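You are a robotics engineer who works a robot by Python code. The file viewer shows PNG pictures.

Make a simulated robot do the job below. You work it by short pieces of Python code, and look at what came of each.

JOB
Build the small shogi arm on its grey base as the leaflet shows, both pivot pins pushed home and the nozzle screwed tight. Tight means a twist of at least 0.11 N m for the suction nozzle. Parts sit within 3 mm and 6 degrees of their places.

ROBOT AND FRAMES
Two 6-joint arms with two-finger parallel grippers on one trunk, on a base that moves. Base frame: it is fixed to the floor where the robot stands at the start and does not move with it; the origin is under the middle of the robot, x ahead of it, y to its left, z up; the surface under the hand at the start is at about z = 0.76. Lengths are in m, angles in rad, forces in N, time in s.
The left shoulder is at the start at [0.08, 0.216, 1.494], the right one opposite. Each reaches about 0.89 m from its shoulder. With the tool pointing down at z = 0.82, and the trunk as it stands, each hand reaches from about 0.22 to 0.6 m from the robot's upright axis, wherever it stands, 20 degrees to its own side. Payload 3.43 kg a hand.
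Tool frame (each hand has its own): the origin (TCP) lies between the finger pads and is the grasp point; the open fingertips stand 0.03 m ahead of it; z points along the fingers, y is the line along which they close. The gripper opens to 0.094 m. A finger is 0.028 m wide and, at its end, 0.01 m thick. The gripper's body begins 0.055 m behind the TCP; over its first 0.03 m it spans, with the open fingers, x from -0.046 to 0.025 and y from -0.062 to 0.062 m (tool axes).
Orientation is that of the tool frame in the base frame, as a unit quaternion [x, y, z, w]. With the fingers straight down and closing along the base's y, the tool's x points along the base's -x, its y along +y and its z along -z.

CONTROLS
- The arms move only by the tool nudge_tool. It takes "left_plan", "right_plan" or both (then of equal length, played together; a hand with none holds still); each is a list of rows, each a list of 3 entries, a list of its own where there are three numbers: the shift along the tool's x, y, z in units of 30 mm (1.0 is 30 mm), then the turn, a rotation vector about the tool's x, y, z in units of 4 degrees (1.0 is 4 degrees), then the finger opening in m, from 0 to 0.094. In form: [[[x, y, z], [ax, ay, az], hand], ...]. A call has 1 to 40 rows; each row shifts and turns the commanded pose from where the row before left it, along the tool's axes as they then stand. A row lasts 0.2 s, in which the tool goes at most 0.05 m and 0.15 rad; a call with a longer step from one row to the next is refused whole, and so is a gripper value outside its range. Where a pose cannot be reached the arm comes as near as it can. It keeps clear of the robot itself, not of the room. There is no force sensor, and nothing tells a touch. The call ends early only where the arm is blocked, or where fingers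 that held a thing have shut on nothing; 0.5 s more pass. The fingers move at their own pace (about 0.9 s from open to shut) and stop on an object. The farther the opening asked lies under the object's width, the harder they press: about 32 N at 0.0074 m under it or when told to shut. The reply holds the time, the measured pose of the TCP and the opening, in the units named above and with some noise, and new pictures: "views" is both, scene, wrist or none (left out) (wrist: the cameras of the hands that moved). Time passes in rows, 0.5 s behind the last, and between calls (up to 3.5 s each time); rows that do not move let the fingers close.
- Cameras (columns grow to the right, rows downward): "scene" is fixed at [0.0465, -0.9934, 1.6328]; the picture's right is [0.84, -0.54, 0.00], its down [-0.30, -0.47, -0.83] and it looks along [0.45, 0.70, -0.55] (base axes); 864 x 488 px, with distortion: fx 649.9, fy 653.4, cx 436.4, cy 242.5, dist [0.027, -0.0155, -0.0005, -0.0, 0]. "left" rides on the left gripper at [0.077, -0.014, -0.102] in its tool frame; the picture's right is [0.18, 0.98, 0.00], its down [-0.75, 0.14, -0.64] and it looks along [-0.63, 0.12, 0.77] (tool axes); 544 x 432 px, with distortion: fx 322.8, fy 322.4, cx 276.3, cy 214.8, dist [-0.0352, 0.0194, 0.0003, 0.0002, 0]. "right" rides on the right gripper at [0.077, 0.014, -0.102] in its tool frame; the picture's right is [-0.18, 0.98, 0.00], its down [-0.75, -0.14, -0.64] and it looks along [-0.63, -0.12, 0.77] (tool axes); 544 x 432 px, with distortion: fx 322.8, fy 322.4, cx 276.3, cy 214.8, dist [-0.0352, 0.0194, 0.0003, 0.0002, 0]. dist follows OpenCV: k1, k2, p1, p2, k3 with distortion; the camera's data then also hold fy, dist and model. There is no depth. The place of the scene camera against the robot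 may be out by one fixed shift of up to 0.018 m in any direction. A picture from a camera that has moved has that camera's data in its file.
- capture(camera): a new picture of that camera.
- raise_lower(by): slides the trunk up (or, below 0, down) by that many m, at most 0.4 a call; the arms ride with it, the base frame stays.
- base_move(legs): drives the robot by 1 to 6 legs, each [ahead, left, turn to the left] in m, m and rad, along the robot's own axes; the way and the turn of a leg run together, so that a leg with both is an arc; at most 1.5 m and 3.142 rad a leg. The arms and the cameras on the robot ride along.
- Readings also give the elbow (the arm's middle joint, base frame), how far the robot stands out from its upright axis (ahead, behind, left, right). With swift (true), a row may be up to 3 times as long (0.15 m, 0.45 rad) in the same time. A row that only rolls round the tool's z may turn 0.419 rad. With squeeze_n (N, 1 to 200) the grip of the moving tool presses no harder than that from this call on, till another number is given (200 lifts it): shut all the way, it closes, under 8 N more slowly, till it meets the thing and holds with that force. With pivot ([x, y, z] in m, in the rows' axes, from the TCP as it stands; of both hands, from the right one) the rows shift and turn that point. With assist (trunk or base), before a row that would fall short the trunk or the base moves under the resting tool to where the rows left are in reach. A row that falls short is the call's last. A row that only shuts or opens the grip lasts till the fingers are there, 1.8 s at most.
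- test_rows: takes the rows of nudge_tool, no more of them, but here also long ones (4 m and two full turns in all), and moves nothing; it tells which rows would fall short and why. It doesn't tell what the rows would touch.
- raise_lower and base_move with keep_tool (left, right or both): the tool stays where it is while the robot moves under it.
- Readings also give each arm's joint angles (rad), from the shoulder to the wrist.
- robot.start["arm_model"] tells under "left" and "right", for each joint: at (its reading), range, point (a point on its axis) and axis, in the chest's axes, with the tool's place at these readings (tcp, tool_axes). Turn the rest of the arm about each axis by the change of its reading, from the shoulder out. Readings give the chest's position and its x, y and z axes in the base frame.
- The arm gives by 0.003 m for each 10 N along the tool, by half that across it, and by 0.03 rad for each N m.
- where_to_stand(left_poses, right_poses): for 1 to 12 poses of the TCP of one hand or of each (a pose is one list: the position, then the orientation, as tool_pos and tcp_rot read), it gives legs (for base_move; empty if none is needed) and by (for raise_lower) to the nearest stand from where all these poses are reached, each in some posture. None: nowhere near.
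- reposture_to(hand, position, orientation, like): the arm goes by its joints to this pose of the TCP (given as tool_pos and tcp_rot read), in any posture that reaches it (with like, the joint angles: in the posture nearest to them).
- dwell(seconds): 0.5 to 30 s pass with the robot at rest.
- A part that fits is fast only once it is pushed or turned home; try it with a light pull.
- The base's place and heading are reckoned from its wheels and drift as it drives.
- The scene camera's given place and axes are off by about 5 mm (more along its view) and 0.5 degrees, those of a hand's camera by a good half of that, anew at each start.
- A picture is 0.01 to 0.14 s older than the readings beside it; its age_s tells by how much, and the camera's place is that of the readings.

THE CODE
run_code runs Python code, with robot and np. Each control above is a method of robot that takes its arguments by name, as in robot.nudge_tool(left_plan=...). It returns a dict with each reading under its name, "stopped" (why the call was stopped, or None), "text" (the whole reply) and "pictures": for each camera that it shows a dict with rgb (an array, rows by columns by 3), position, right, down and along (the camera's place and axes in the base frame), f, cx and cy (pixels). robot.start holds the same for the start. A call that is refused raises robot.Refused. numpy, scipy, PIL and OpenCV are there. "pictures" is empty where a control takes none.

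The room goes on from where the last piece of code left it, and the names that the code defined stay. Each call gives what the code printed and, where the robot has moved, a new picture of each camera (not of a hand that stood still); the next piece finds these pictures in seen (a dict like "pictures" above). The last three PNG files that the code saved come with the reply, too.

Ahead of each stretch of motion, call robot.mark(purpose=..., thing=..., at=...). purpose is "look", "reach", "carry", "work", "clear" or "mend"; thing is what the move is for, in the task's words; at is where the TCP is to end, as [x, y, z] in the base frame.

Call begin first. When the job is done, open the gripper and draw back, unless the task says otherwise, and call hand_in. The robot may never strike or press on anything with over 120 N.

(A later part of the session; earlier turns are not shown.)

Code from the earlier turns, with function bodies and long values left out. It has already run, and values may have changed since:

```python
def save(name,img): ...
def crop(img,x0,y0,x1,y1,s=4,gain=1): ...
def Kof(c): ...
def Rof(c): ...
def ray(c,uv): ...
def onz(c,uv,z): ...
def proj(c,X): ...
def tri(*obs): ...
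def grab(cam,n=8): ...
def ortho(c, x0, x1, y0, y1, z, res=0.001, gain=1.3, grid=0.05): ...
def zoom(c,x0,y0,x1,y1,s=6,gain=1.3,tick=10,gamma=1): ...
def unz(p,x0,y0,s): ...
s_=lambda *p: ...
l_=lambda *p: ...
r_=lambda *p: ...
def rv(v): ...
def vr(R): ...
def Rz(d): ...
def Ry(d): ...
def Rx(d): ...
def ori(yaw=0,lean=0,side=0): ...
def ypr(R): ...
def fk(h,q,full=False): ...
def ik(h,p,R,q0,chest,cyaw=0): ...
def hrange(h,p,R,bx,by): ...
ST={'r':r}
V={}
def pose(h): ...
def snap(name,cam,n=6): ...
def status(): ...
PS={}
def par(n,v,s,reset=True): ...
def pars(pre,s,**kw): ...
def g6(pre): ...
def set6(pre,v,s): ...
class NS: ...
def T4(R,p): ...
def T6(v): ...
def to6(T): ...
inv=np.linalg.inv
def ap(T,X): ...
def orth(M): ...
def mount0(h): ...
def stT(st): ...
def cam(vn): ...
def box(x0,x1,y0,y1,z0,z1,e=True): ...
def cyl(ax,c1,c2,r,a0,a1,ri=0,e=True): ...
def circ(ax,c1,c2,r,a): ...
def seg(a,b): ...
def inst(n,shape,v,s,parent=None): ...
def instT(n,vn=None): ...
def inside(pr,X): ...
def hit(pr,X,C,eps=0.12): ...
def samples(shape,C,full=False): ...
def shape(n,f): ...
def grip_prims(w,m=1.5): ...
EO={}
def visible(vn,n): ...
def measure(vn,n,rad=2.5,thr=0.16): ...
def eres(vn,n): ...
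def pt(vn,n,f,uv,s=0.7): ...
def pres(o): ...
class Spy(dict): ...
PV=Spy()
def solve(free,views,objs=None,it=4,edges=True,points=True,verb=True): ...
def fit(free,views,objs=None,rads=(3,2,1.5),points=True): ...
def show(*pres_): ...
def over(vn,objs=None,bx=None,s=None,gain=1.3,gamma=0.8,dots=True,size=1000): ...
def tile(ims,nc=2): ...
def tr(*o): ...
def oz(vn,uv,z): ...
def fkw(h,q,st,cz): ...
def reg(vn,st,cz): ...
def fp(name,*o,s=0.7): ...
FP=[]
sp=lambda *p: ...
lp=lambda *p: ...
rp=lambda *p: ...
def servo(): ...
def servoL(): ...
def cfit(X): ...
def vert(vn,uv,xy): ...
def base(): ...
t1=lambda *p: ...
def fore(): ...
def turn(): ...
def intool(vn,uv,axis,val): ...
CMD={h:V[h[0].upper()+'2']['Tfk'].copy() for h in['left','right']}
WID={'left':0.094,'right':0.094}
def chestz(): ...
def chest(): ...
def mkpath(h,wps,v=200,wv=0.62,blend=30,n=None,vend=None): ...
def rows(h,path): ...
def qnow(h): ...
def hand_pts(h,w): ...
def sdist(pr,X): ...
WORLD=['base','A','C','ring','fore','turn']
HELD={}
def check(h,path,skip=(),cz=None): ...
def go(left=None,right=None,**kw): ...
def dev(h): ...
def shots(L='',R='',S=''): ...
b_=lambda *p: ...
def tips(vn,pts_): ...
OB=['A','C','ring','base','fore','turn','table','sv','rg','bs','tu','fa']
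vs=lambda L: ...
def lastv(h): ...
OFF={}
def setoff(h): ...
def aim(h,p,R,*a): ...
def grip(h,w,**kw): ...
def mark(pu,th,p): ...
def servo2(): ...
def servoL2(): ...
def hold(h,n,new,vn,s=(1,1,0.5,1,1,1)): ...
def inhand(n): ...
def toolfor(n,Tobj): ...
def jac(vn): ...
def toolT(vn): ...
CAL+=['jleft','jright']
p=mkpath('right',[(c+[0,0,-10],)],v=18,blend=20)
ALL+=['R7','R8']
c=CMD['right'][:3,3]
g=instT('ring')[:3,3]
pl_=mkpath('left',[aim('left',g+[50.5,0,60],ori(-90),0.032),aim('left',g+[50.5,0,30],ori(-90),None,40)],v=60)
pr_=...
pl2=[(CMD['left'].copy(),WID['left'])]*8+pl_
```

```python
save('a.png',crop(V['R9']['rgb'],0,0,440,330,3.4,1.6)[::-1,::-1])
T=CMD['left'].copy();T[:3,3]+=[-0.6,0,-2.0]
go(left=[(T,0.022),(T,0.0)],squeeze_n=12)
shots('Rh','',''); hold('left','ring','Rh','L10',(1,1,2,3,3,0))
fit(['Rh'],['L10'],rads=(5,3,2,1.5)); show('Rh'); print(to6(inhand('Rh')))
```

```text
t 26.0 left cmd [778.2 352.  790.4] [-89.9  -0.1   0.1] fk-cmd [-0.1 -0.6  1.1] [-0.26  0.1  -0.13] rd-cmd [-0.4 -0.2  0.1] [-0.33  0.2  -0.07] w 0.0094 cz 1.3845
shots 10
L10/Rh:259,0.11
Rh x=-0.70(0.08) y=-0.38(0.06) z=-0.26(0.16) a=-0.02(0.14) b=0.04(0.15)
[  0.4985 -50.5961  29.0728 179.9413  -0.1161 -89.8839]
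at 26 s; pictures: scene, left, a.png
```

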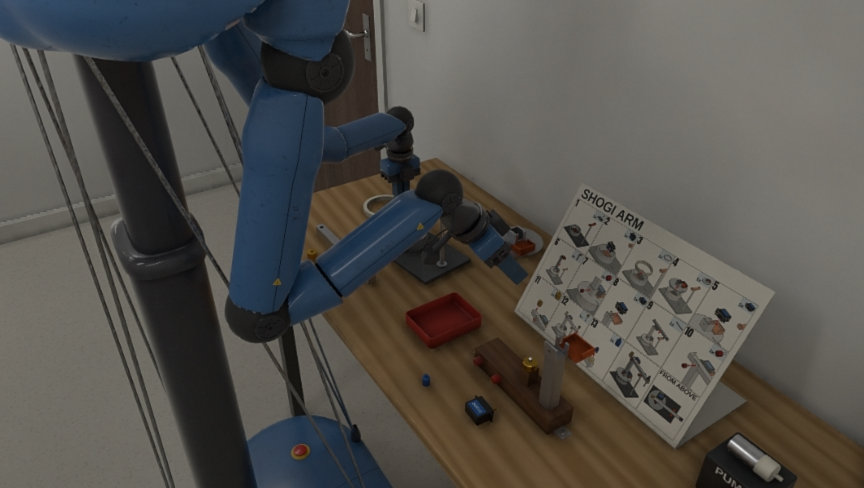

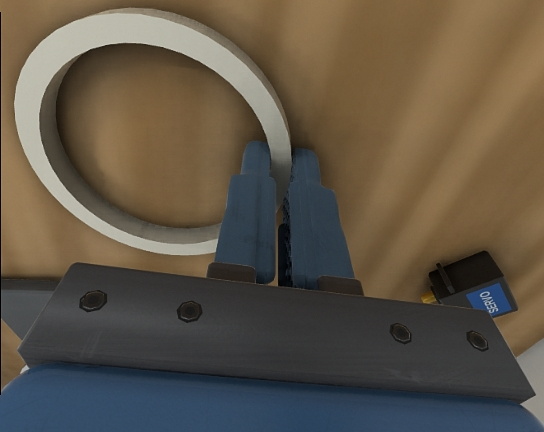

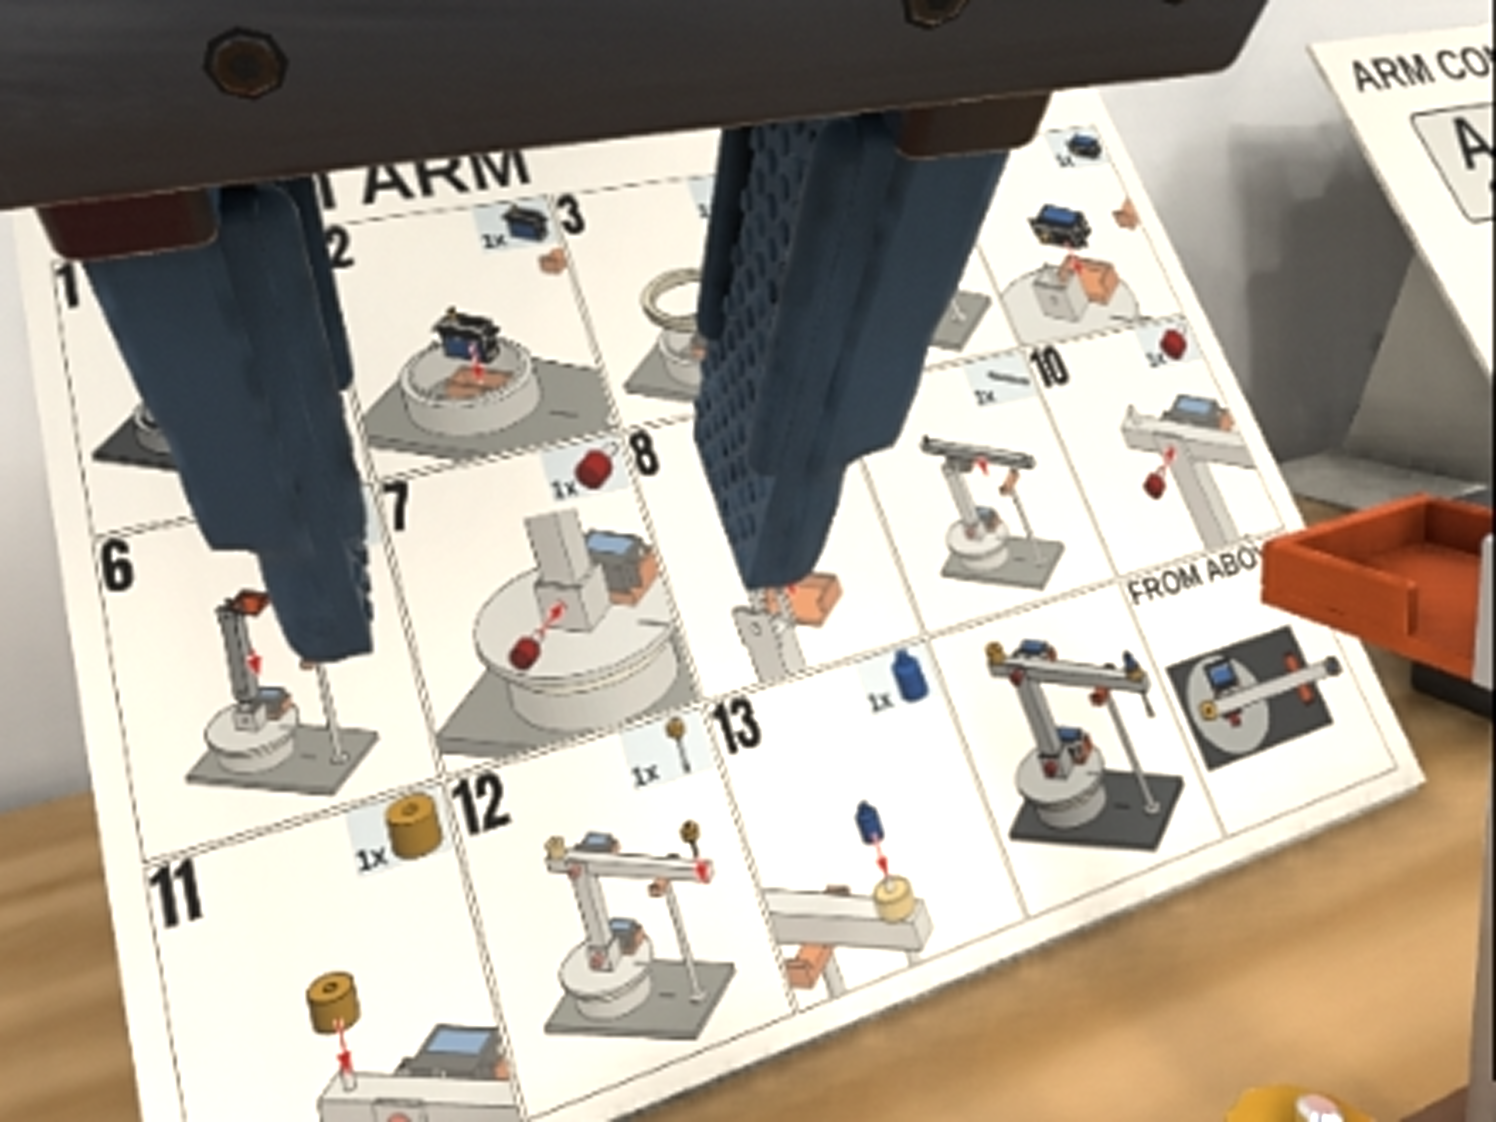

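```python
c=CMD['left'][:3,3]
p=mkpath('left',[(c+[0,0,12],)],v=40,blend=10)
mark('carry','ring',[740,183,840]); go(left=p)
shots('Rh','',''); fit(['Rh'],['L11'],rads=(5,3,2,1.5)); print(to6(inhand('Rh')))
ST['r']=robot.dwell(seconds=1.0); dev('left')
shots('Rh','',''); fit(['Rh'],['L12'],rads=(5,3,2,1.5)); print(to6(inhand('Rh')))
```

```text
t 26.7 left cmd [778.2 352.  802.4] [-89.9  -0.1   0.1] fk-cmd [-1.5 -1.   0. ] [-0.3   0.21 -0.08] rd-cmd [-0.8 -0.  -1.6] [-0.25  0.12 -0.07] w 0.0094 cz 1.3845
shots 11
L11/Rh:258,0.12
[  0.4839 -50.5927  29.0699 179.9601  -0.1421 -89.8838]
t 27.7 left cmd [778.2 352.  802.4] [-89.9  -0.1   0.1] fk-cmd [-0.6 -0.7  1. ] [-0.28  0.16 -0.08] rd-cmd [-0.5  0.1 -1.4] [-0.33  0.2  -0.07] w 0.0094 cz 1.3845
shots 12
L12/Rh:258,0.12
[  0.4629 -50.6076  29.0874 179.9578  -0.137  -89.8838]
at 28 s; pictures: scene, left
```

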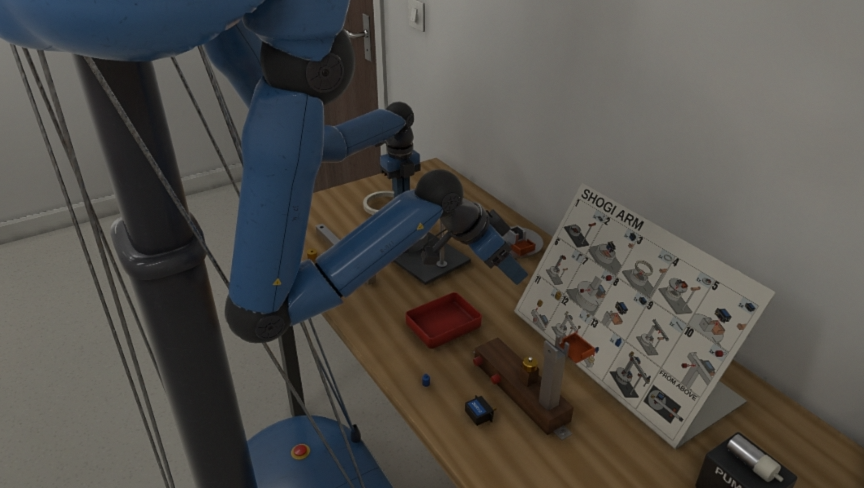

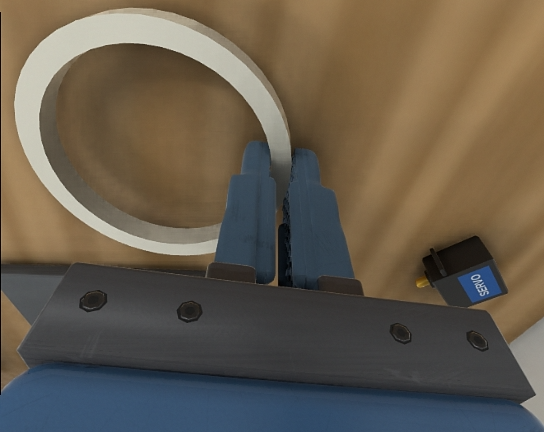

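```python
OFF['left']=(np.array([0.2,0.3,-0.5]),OFF['left'][1])
Tg=toolfor('Rh',T6([PV['base.x'],PV['base.y'],PV['table.z']+48,0,0,0])); g=Tg[:3,3]; print(g,ypr(Tg[:3,:3]))
c=CMD['left'][:3,3]
p=mkpath('left',[([c[0]-5,c[1]-25,864],),aim('left',[g[0],g[1],864],ori(-90)),aim('left',g,ori(-90),None,50)],v=170,blend=30); check('left',p)
mark('carry','ring',p); go(left=p)
shots('Rh base A4','',''); fit(['vL13'],['L13'],['base'],rads=(5,3,2)); fit(['Rh','vL13'],['L13'],rads=(2,1.5)); show('vL13'); print(to6(inhand('Rh')))
def rel(a,b,vn): return to6(inv(instT(b,vn))@instT(a,vn)).round(2)
print('ring in base',rel('Rh','base','L13'))
save('a.png',over('L13',bx=(0,0,340,280),size=1400))
```

```text
[740.5828 175.7326 839.1512] [-90.1163   0.137   -0.0422]
left 11 rows; joint margin 0.21 at (row,j) (6, 6) dq 0.11 q [-0.07  0.13  0.    1.6  -0.   -1.73 -1.5 ] near: {('fing', 'table'): (20.6, 0), ('load', 'table'): (21.4, 0), ('load', 'base'): (4.5, 10), ('load', 'A4'): (11.9, 10), ('fing', 'base'): (3.7, 10), ('fing', 'A4'): (23.7, 10)}
t 30.2 left cmd [740.8 176.  838.7] [-89.9  -0.1   0.1] fk-cmd [ 0.6 -0.4  1.4] [-0.2  -0.01 -0.04] rd-cmd [ 1.2 -0.1  0.3] [-0.17  0.04 -0.07] w 0.0094 cz 1.3845
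shots 13
L13/base:357,0.18
L13/base:356,0.19 L13/Rh:259,0.13 L13/A4:182,0.33
vL13 x=0.86(0.07) y=0.02(0.10) z=-0.95(0.13) a=0.00(0.07) b=-0.11(0.06) c=0.00(0.07)
[  0.4775 -50.6045  29.0583 179.8901  -0.1528 -89.884 ]
ring in base [ 1.06 -0.46 47.39  0.07 -0.28 -8.15]
at 30 s; pictures: scene, left, a.png
```

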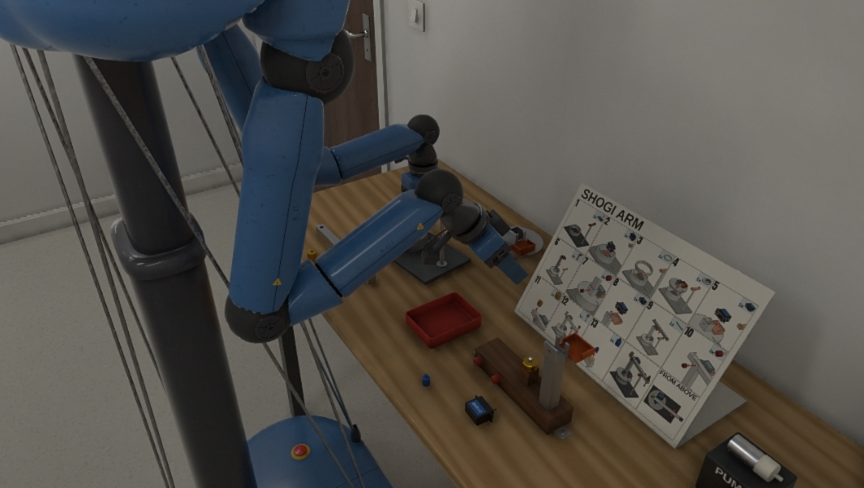

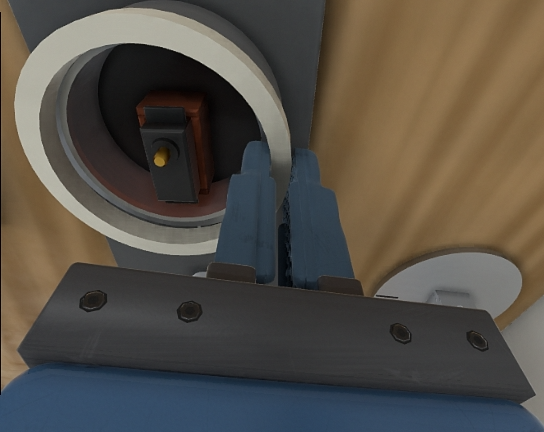

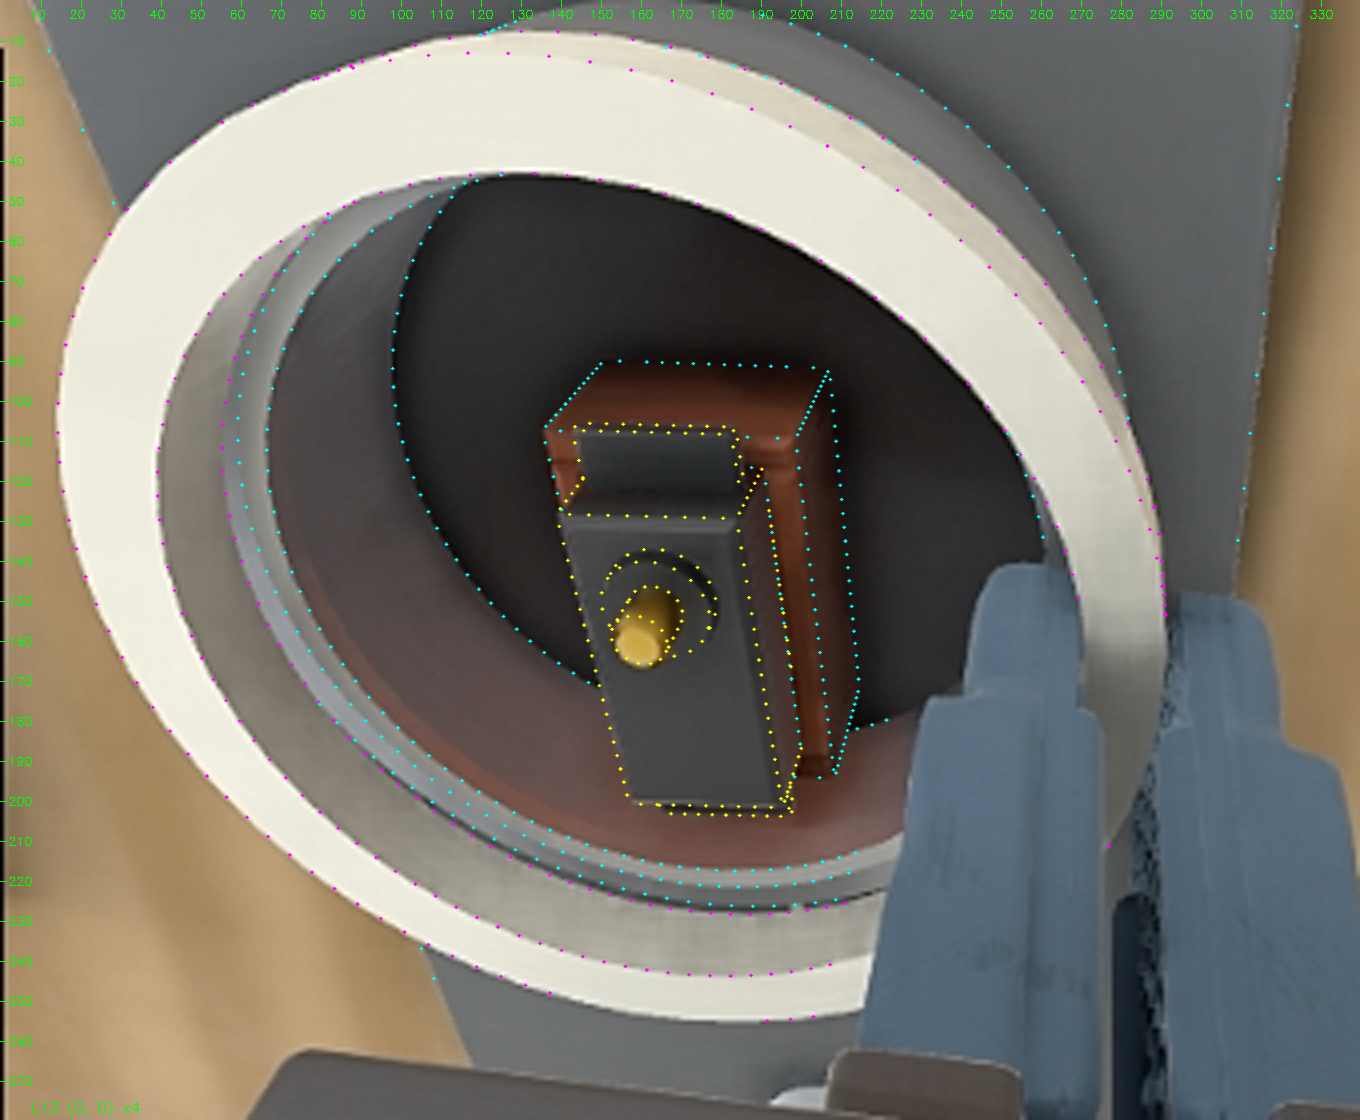

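```python
def shift(h,d,dR=None,w=None,v=25,blend=15):
    return mkpath(h,[(CMD[h][:3,3]+d,None if dR is None else dR@CMD[h][:3,:3],w)],v=v,blend=blend)
d=instT('base')[:3,:3]@np.array([-1.06,0.46,41.5-47.39])
p=shift('left',d); mark('carry','ring',p); go(left=p)
shots('Rh base A4','',''); fit(['vL14'],['L14'],['base'],rads=(5,3,2)); fit(['Rh','vL14'],['L14'],rads=(2,1.5)); show('vL14'); print(to6(inhand('Rh')))
print('ring in base',rel('Rh','base','L14'))
```

```text
t 30.8 left cmd [739.7 176.3 832.8] [-89.9  -0.1   0.1] fk-cmd [1.2 0.6 2.1] [-0.21 -0.18 -0.1 ] rd-cmd [-0.1  0.5  1.1] [-0.17 -0.12 -0.07] w 0.0094 cz 1.3845
shots 14
L14/base:348,0.18
L14/base:352,0.18 L14/Rh:225,0.11 L14/A4:183,0.28
vL14 x=0.27(0.06) y=-0.29(0.09) z=-0.74(0.13) a=0.02(0.07) b=-0.09(0.06) c=0.01(0.07)
[  0.4591 -50.6013  29.0218 179.8554  -0.1009 -89.884 ]
ring in base [ 0.18  0.65 42.38 -0.   -0.46 -8.2 ]
at 31 s; pictures: scene, left
```

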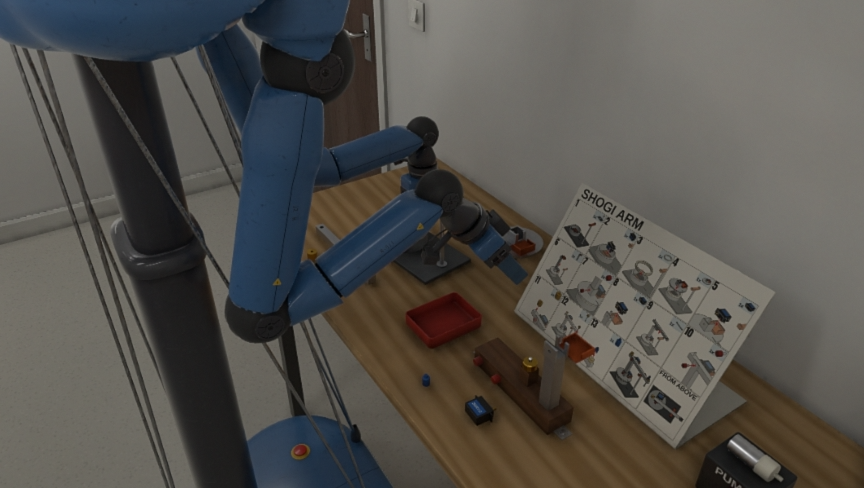

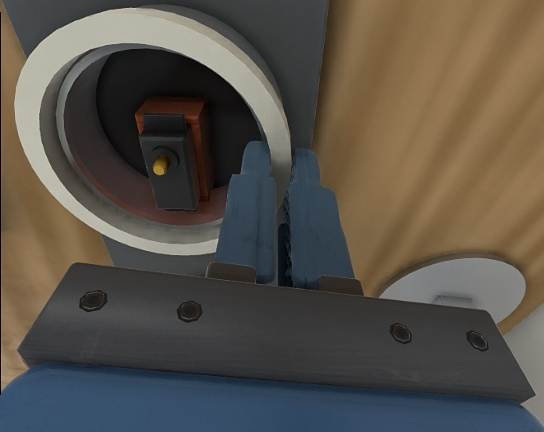

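```python
T=CMD['left'].copy();T[:3,3]+=[0,-0.6,0]
mark('clear','ring',T[:3,3]); go(left=[(T,0.0),(T,0.022)]); HELD.pop('left')
shots('R2 base A4','',''); inst('R2','ring',[0,0,39,0,0,0],[2,2,4,4,4,0],'base')
fit(['vL15'],['L15'],['base','A4'],rads=(4,3,2)); fit(['R2','vL15'],['L15'],rads=(6,4,2,1.5)); show('R2','vL15')
save('a.png',over('L15',bx=(0,0,340,280),size=1100))
```

```text
t 31.6 left cmd [739.7 175.7 832.8] [-89.9  -0.1   0.1] fk-cmd [0.1 0.4 0.4] [-0.09 -0.07 -0.02] rd-cmd [-0.6 -0.7  0.1] [-0.17 -0.12 -0.07] w 0.0224 cz 1.3845
shots 15
L15/base:325,0.19 L15/A4:167,0.29
L15/base:329,0.18 L15/A4:166,0.27 L15/R2:244,0.10
R2 x=0.53(0.08) y=0.44(0.07) z=39.02(0.16) a=0.04(0.16) b=-0.03(0.17)
vL15 x=0.86(0.06) y=-0.57(0.09) z=-0.74(0.13) a=-0.02(0.07) b=-0.12(0.06) c=-0.00(0.07)
at 32 s; pictures: scene, left, a.png
```

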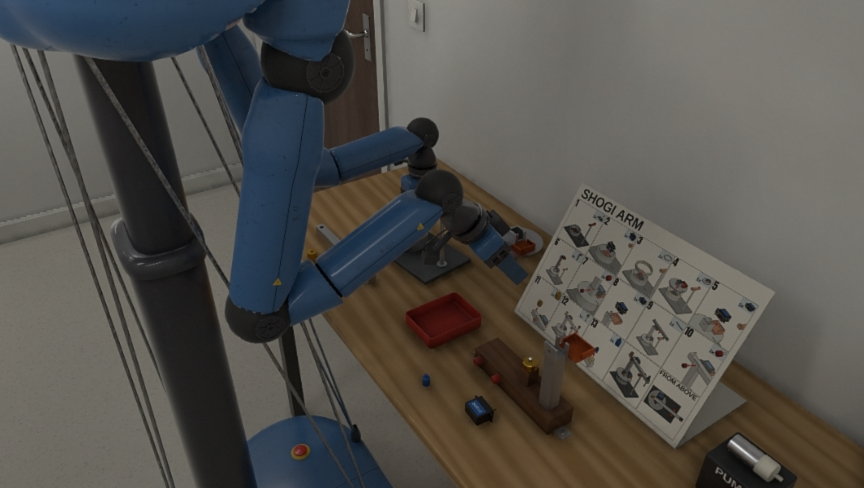

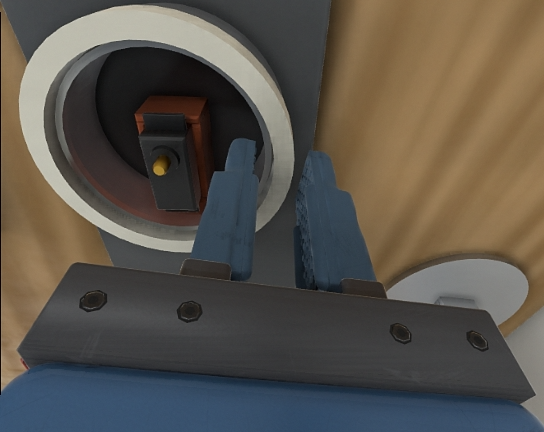

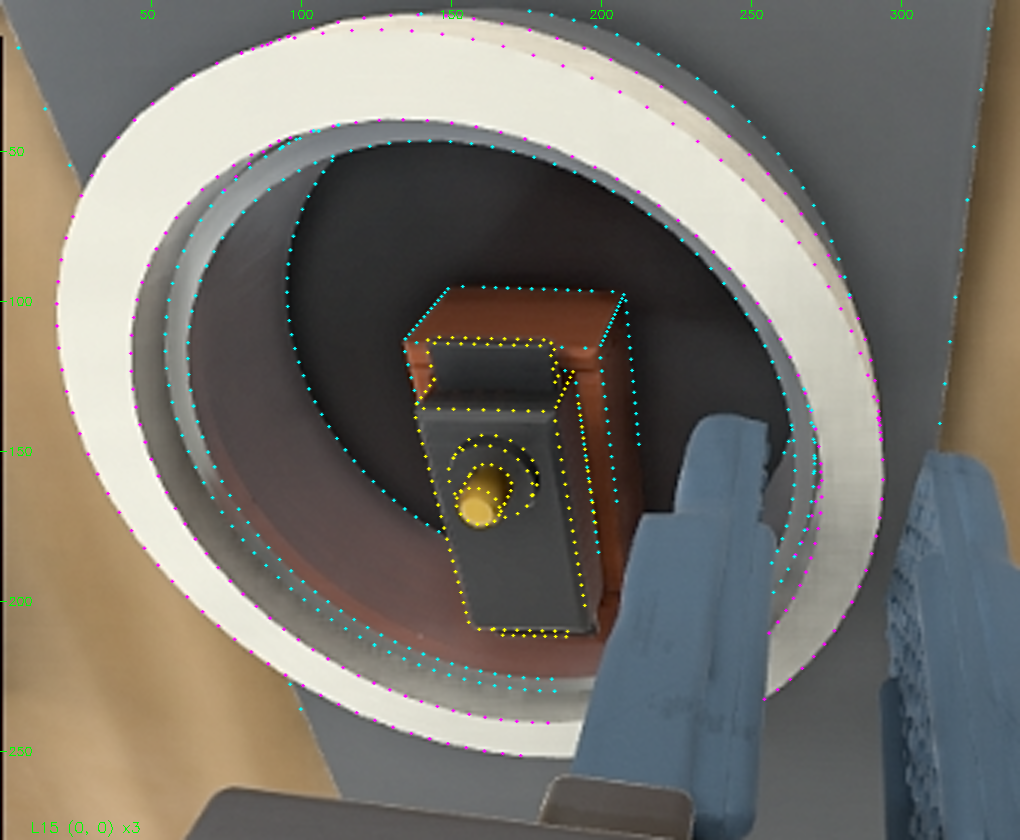

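```python
WORLD.append('R2'); setoff('left')
g=instT('turn')[:3,3]; c=CMD['left'][:3,3]
p=mkpath('left',[(c+[0,0,30],None,None,100),([840,135,905],),aim('left',[g[0],g[1],932],ori(-88.3),0.055)],blend=35); check('left',p)
for dz in(-90,-128):
    T=p[-1][0].copy();T[2,3]+=dz; check('left',[(T,0.055)],cz=1.2945)
mark('reach','turntable',[g[0],g[1],804]); go(left=p)
def trunk(by):
    z0=chestz(); ST['r']=robot.raise_lower(by=by)
    if ST['r']['stopped']: print(ST['r']['text'])
    for h in CMD: CMD[h][2,3]+=by*1000; dev(h)
trunk(-0.09)
shots('turn','','turn'); fit(['vL16','turn'],['L16'],rads=(6,4,2,1.5)); show('vL16','turn'); print(to6(inv(toolT('L16'))@instT('turn')))
save('a.png',over('L16',size=1300))
```

```text
left 10 rows; joint margin 0.19 at (row,j) (3, 6) dq 0.16 q [-0.27  0.81  0.    0.8   0.   -1.61 -1.26] near: {('fing', 'base'): (3.8, 0), ('fing', 'A4'): (16.3, 0), ('fing', 'R2'): (4.5, 0)}
left 1 rows; joint margin 0.39 at (row,j) (0, 6) dq 0.79 q [-0.27  0.81  0.    0.8   0.   -1.61 -1.26] near: {('fing', 'turn'): (18.4, 0), ('arm', 'base'): (28.3, 0)}
left 1 rows; joint margin 0.55 at (row,j) (0, 6) dq 0.97 q [-0.27  0.84  0.    0.61  0.   -1.46 -1.26] near: {('fing', 'table'): (13.2, 0), ('fing', 'turn'): (3.0, 0), ('arm', 'base'): (18.1, 0)}
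t 34.3 left cmd [921.4  39.2 932.7] [-88.2  -0.   -0.1] fk-cmd [0.5 1.5 2.1] [-0.   -0.03  0.11] rd-cmd [0.6 1.3 2.2] [-0.04  0.21  0.18] w 0.0557 cz 1.3845
t 36.0 left cmd [921.4  39.2 842.7] [-88.2  -0.   -0.1] fk-cmd [1.3 1.2 2.7] [-0.04 -0.14  0.11] rd-cmd [1.2 0.9 1.2] [-0.04  0.05  0.17] w 0.0557 cz 1.2945
t 36.0 right cmd [ 650. -255.  895.] [-10.  38.   0.] fk-cmd [-0.   0.2 -0.9] [ 0.16 -0.39 -0.07] rd-cmd [ 0.6  0.7 -2.4] [ 0.25 -0.35  0.02] w 0.0485 cz 1.2945
shots 16
L16/turn:462,0.20
vL16 x=0.00(0.50) y=0.00(0.50) z=-0.17(0.14) a=0.01(0.07) b=-0.00(0.07) c=0.00(0.08)
turn x=921.47(0.51) y=38.59(0.51) c=-88.98(0.16)
[ -1.7793   0.0671  81.8681 179.9033   0.1261 179.1873]
at 36 s; pictures: scene, right, left, a.png
```

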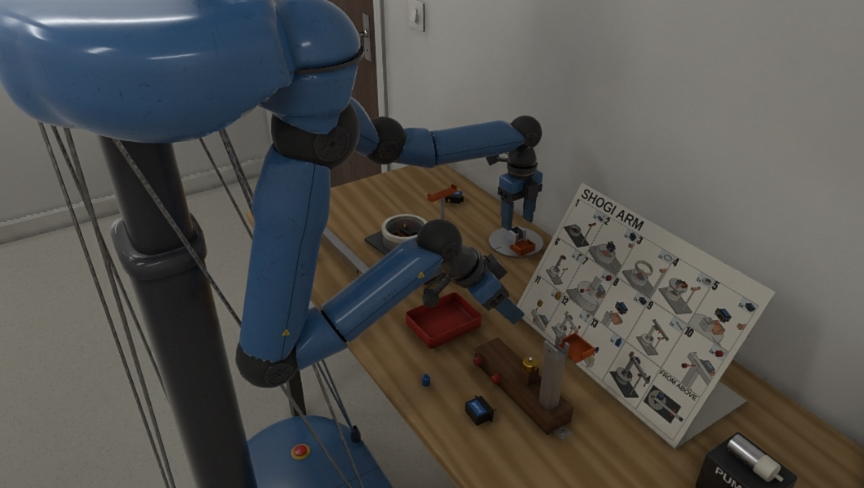

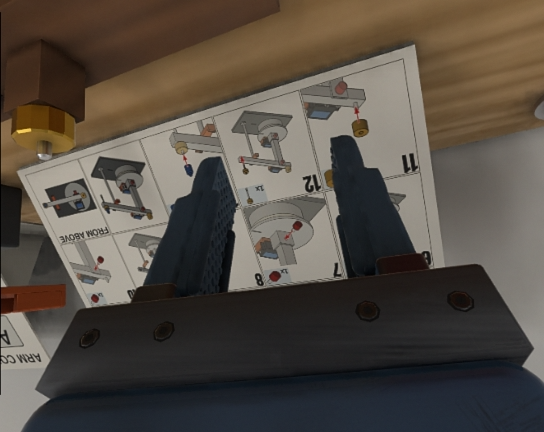

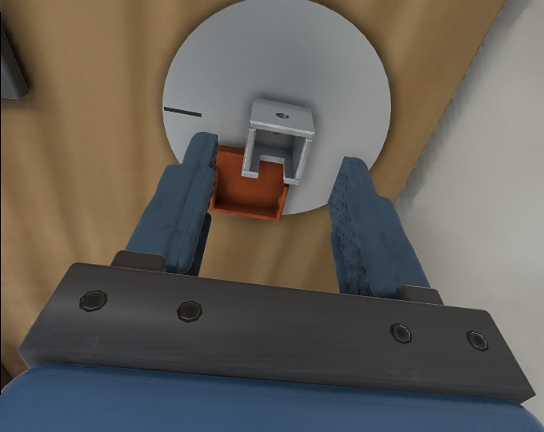

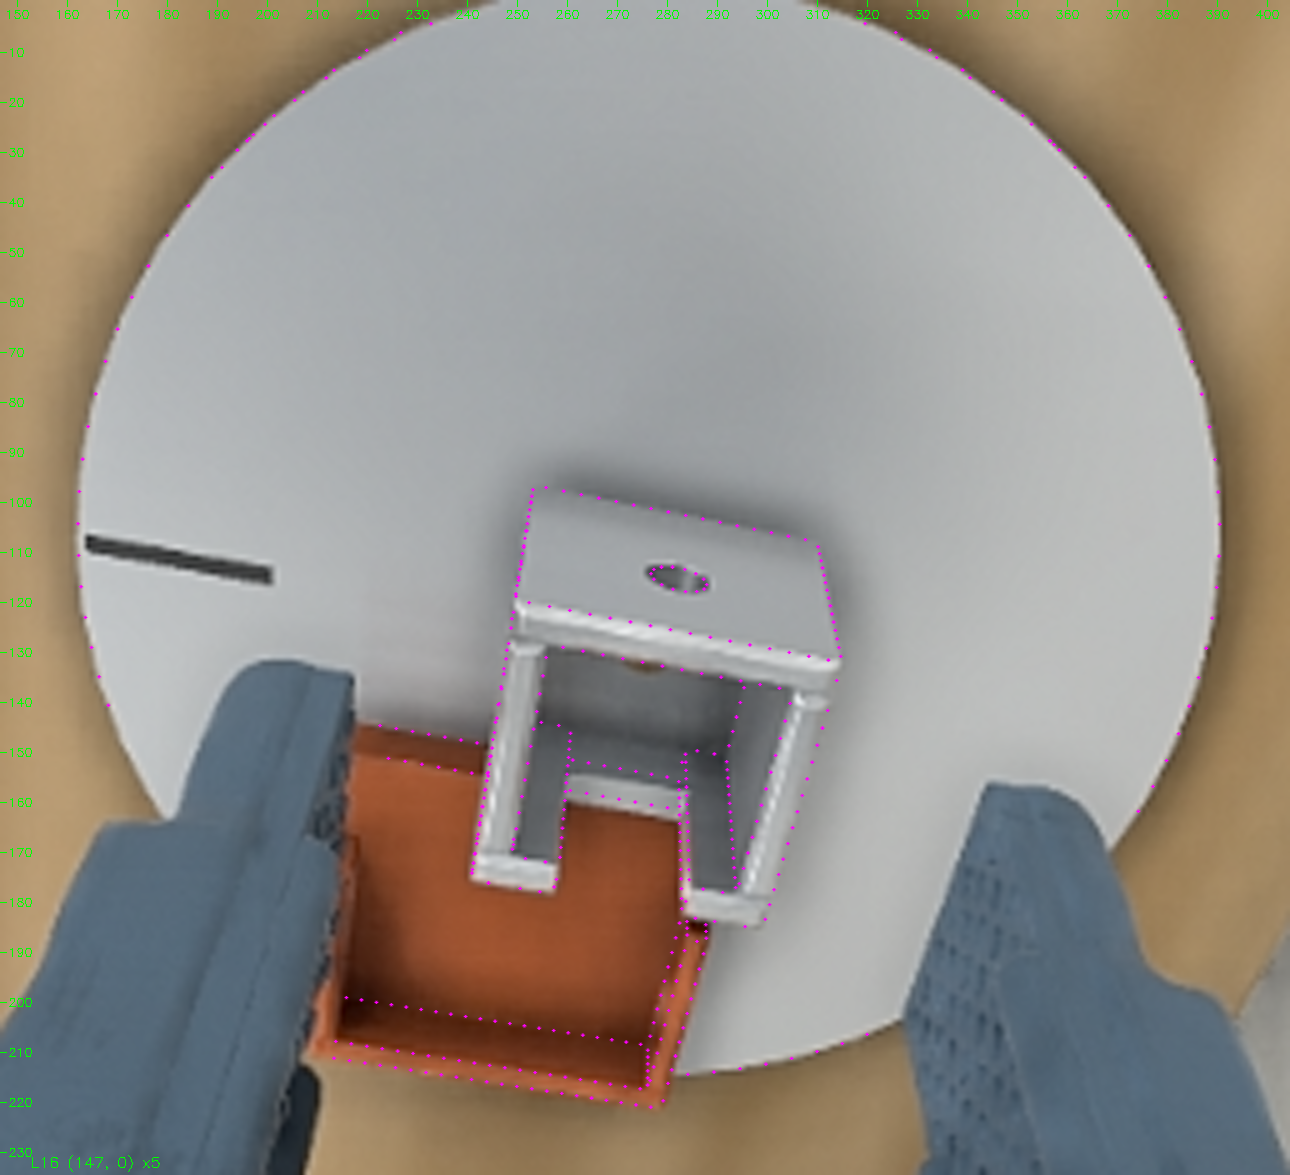

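```python
setoff('left'); g=ap(instT('turn'),[-1.5,0,42.5])
p=mkpath('left',[aim('left',g,ori(-89),0.046)],v=70,blend=25); check('left',p)
mark('reach','turntable',p); go(left=p+[(p[-1][0],0.0)],squeeze_n=20)
shots('Th','',''); hold('left','turn','Th','L17',(1.5,1.5,1.5,2,2,2)); fit(['Th'],['L17'],rads=(5,3,2,1.5)); show('Th'); print(to6(inhand('Th')))
save('a.png',over('L17',size=1100))
```

```text
left 5 rows; joint margin 0.41 at (row,j) (0, 6) dq 0.05 q [-0.27  0.84  0.    0.61  0.   -1.46 -1.28] near: {('fing', 'turn'): (3.1, 4), ('arm', 'base'): (17.5, 4), ('fing', 'table'): (11.8, 4)}
t 38.1 left cmd [921.3  39.1 803.4] [-89.1   0.1  -0. ] fk-cmd [-0.7  0.   1. ] [-0.11 -0.1  -0.02] rd-cmd [-0.   0.5  0.2] [-0.16 -0.1   0.03] w 0.0324 cz 1.2945
shots 17
L17/Th:359,0.17
Th x=0.50(0.05) y=-2.11(0.05) z=-0.69(0.10) a=-0.12(0.11) b=-0.03(0.12) c=-0.17(0.14)
[  -0.7878    0.0227   41.7158 -179.9276   -0.0554  179.985 ]
at 38 s; pictures: scene, left, a.png
```

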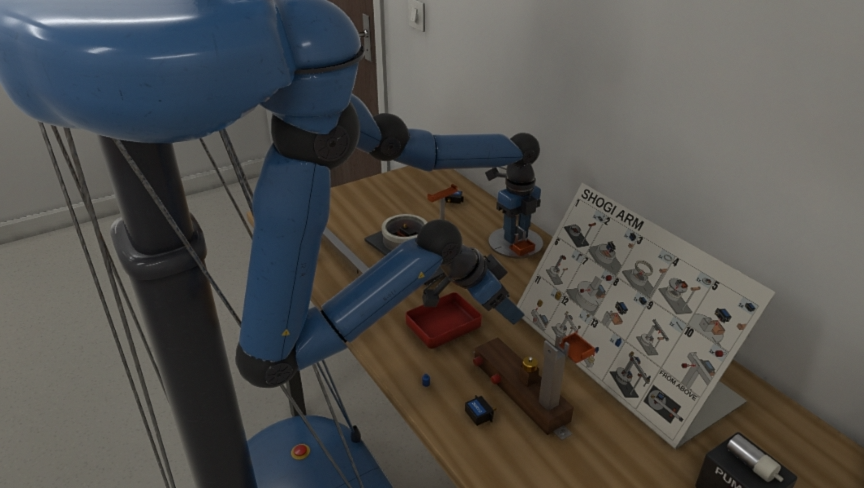

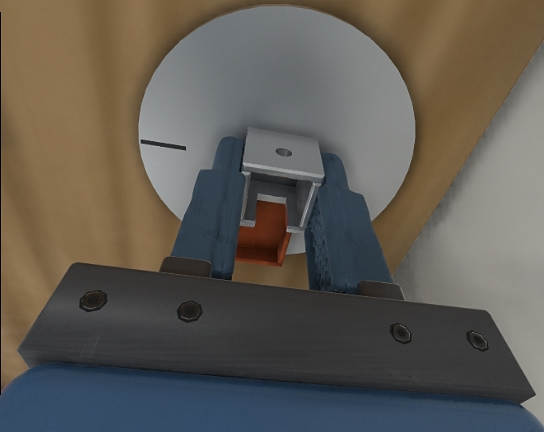

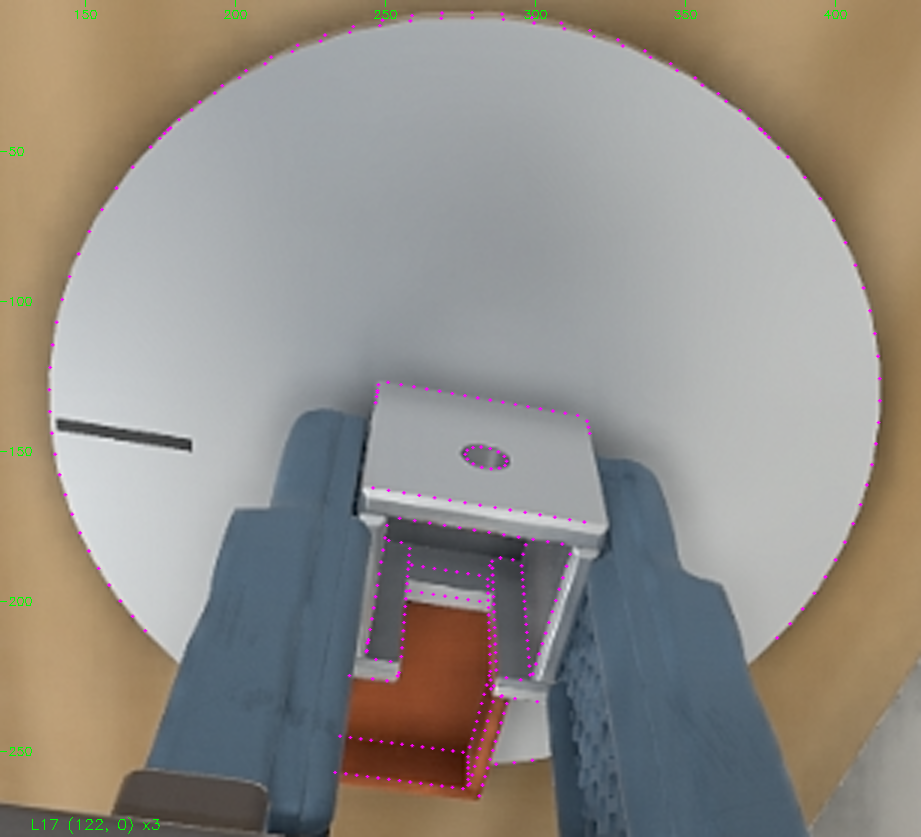

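```python
Tg=toolfor('Th',instT('base')@T6([0,0,61.5,0,0,0])); g=Tg[:3,3]; print(g,ypr(Tg[:3,:3]))
mark('carry','turntable',g); trunk(0.053)
OFF['left']=(np.array([-0.5,0.0,-0.3]),np.eye(3))
p=mkpath('left',[([830,160,872],ori(-38)),aim('left',g+[14,0,5],ori(6)),aim('left',g,ori(8.25),None,40)],blend=35); check('left',p)
print(robot.test_rows(left_plan=rows('left',p))['text'])
shots('Th','',''); fit(['Th'],['L18'],rads=(3,2,1.5)); print(to6(inhand('Th')))
```

```text
[689.1459 176.035  865.315 ] [8.2695 0.0554 0.0724]
t 39.3 left cmd [921.3  39.1 856.4] [-89.1   0.1  -0. ] fk-cmd [-0.7  0.   2. ] [-0.09 -0.05 -0.02] rd-cmd [1.5 0.5 0.6] [-0.16 -0.1   0.03] w 0.0328 cz 1.3475
t 39.3 right cmd [ 650. -255.  948.] [-10.  38.   0.] fk-cmd [-1.1  0.7 -1.8] [ 0.19 -0.17 -0.08] rd-cmd [ 0.   0.8 -1.9] [ 0.26 -0.24  0.02] w 0.0485 cz 1.3475
left 17 rows; joint margin 0.05 at (row,j) (14, 6) dq 0.15 q [-0.08  0.02  0.    1.93  0.   -1.95  0.23] near: {('load', 'wall'): (29.5, 0), ('load', 'R2'): (13.4, 16), ('load', 'base'): (23.8, 16), ('fing', 'R2'): (27.1, 13), ('load', 'A4'): (12.1, 11), ('fing', 'A4'): (21.5, 16)}
every row is in reach
shots 18
L18/Th:346,0.16
[  -0.7835    0.026    41.7104 -179.9074   -0.0534  179.9245]
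at 39 s; pictures: scene, right, left
```

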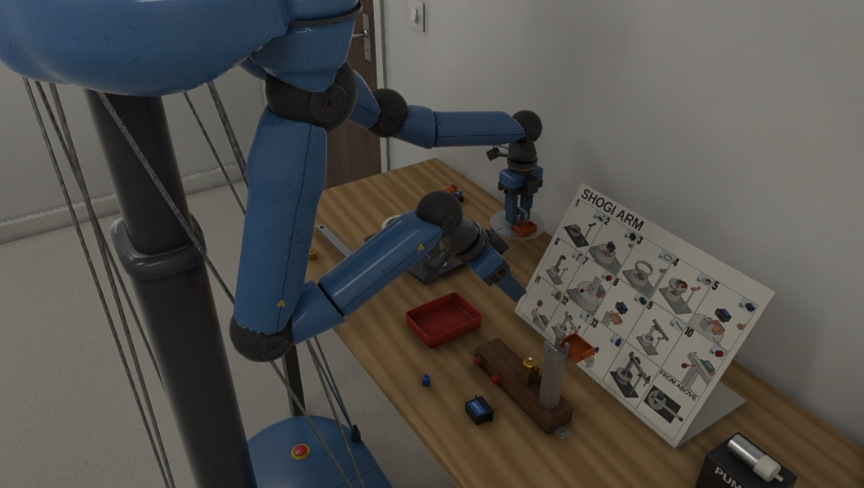

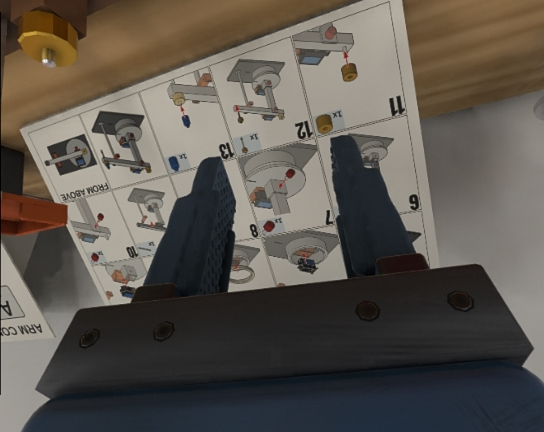

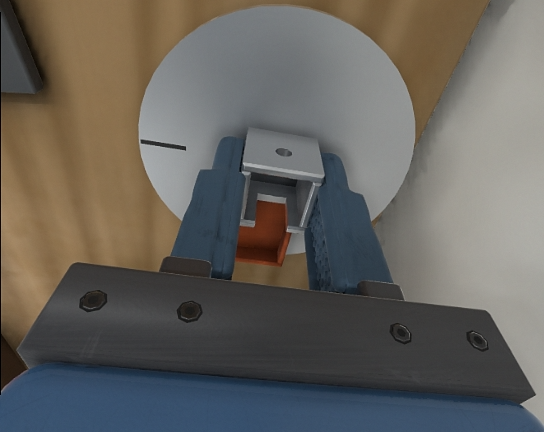

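```python
go(left=p)
_b0=base
def base2():
    s=NS('bs');c=[(-s.mw,s.m0,s.h+.2),(s.mw,s.m0,s.h+.2),(s.mw,s.m1,s.h+.2),(-s.mw,s.m1,s.h+.2)]
    return _b0()+[seg(c[i-1],c[i]) for i in range(4)]
shots('Th base R2 A4','','Th base R2'); fit(['vL19'],['L19'],['base'],rads=(5,3,2)); fit(['Th','vL19'],['L19'],['Th','base'],rads=(2,1.5)); show('vL19'); print(to6(inhand('Th')))
print('turn in base',rel('Th','base','L19'))
save('a.png',over('L19',bx=(0,0,544,300),s=3))
```

```text
t 43.0 left cmd [688.6 176.  865. ] [ 8.2 -0.   0. ] fk-cmd [-0.5  1.1  1.4] [-0.16 -0.12 -0.01] rd-cmd [1.4 1.8 0.2] [-0.23 -0.02 -0.1 ] w 0.0328 cz 1.3475
shots 19
L19/base:118,0.22
L19/base:118,0.22 L19/Th:343,0.18
vL19 x=0.71(0.17) y=-0.09(0.20) z=0.24(0.21) a=-0.01(0.07) b=-0.04(0.07) c=-0.01(0.05)
[  -0.7999    0.0255   41.7266 -179.919    -0.1178  179.9635]
turn in base [-0.63  0.78 62.63 -0.19  0.03 -0.09]
at 43 s; pictures: scene, left, a.png
```

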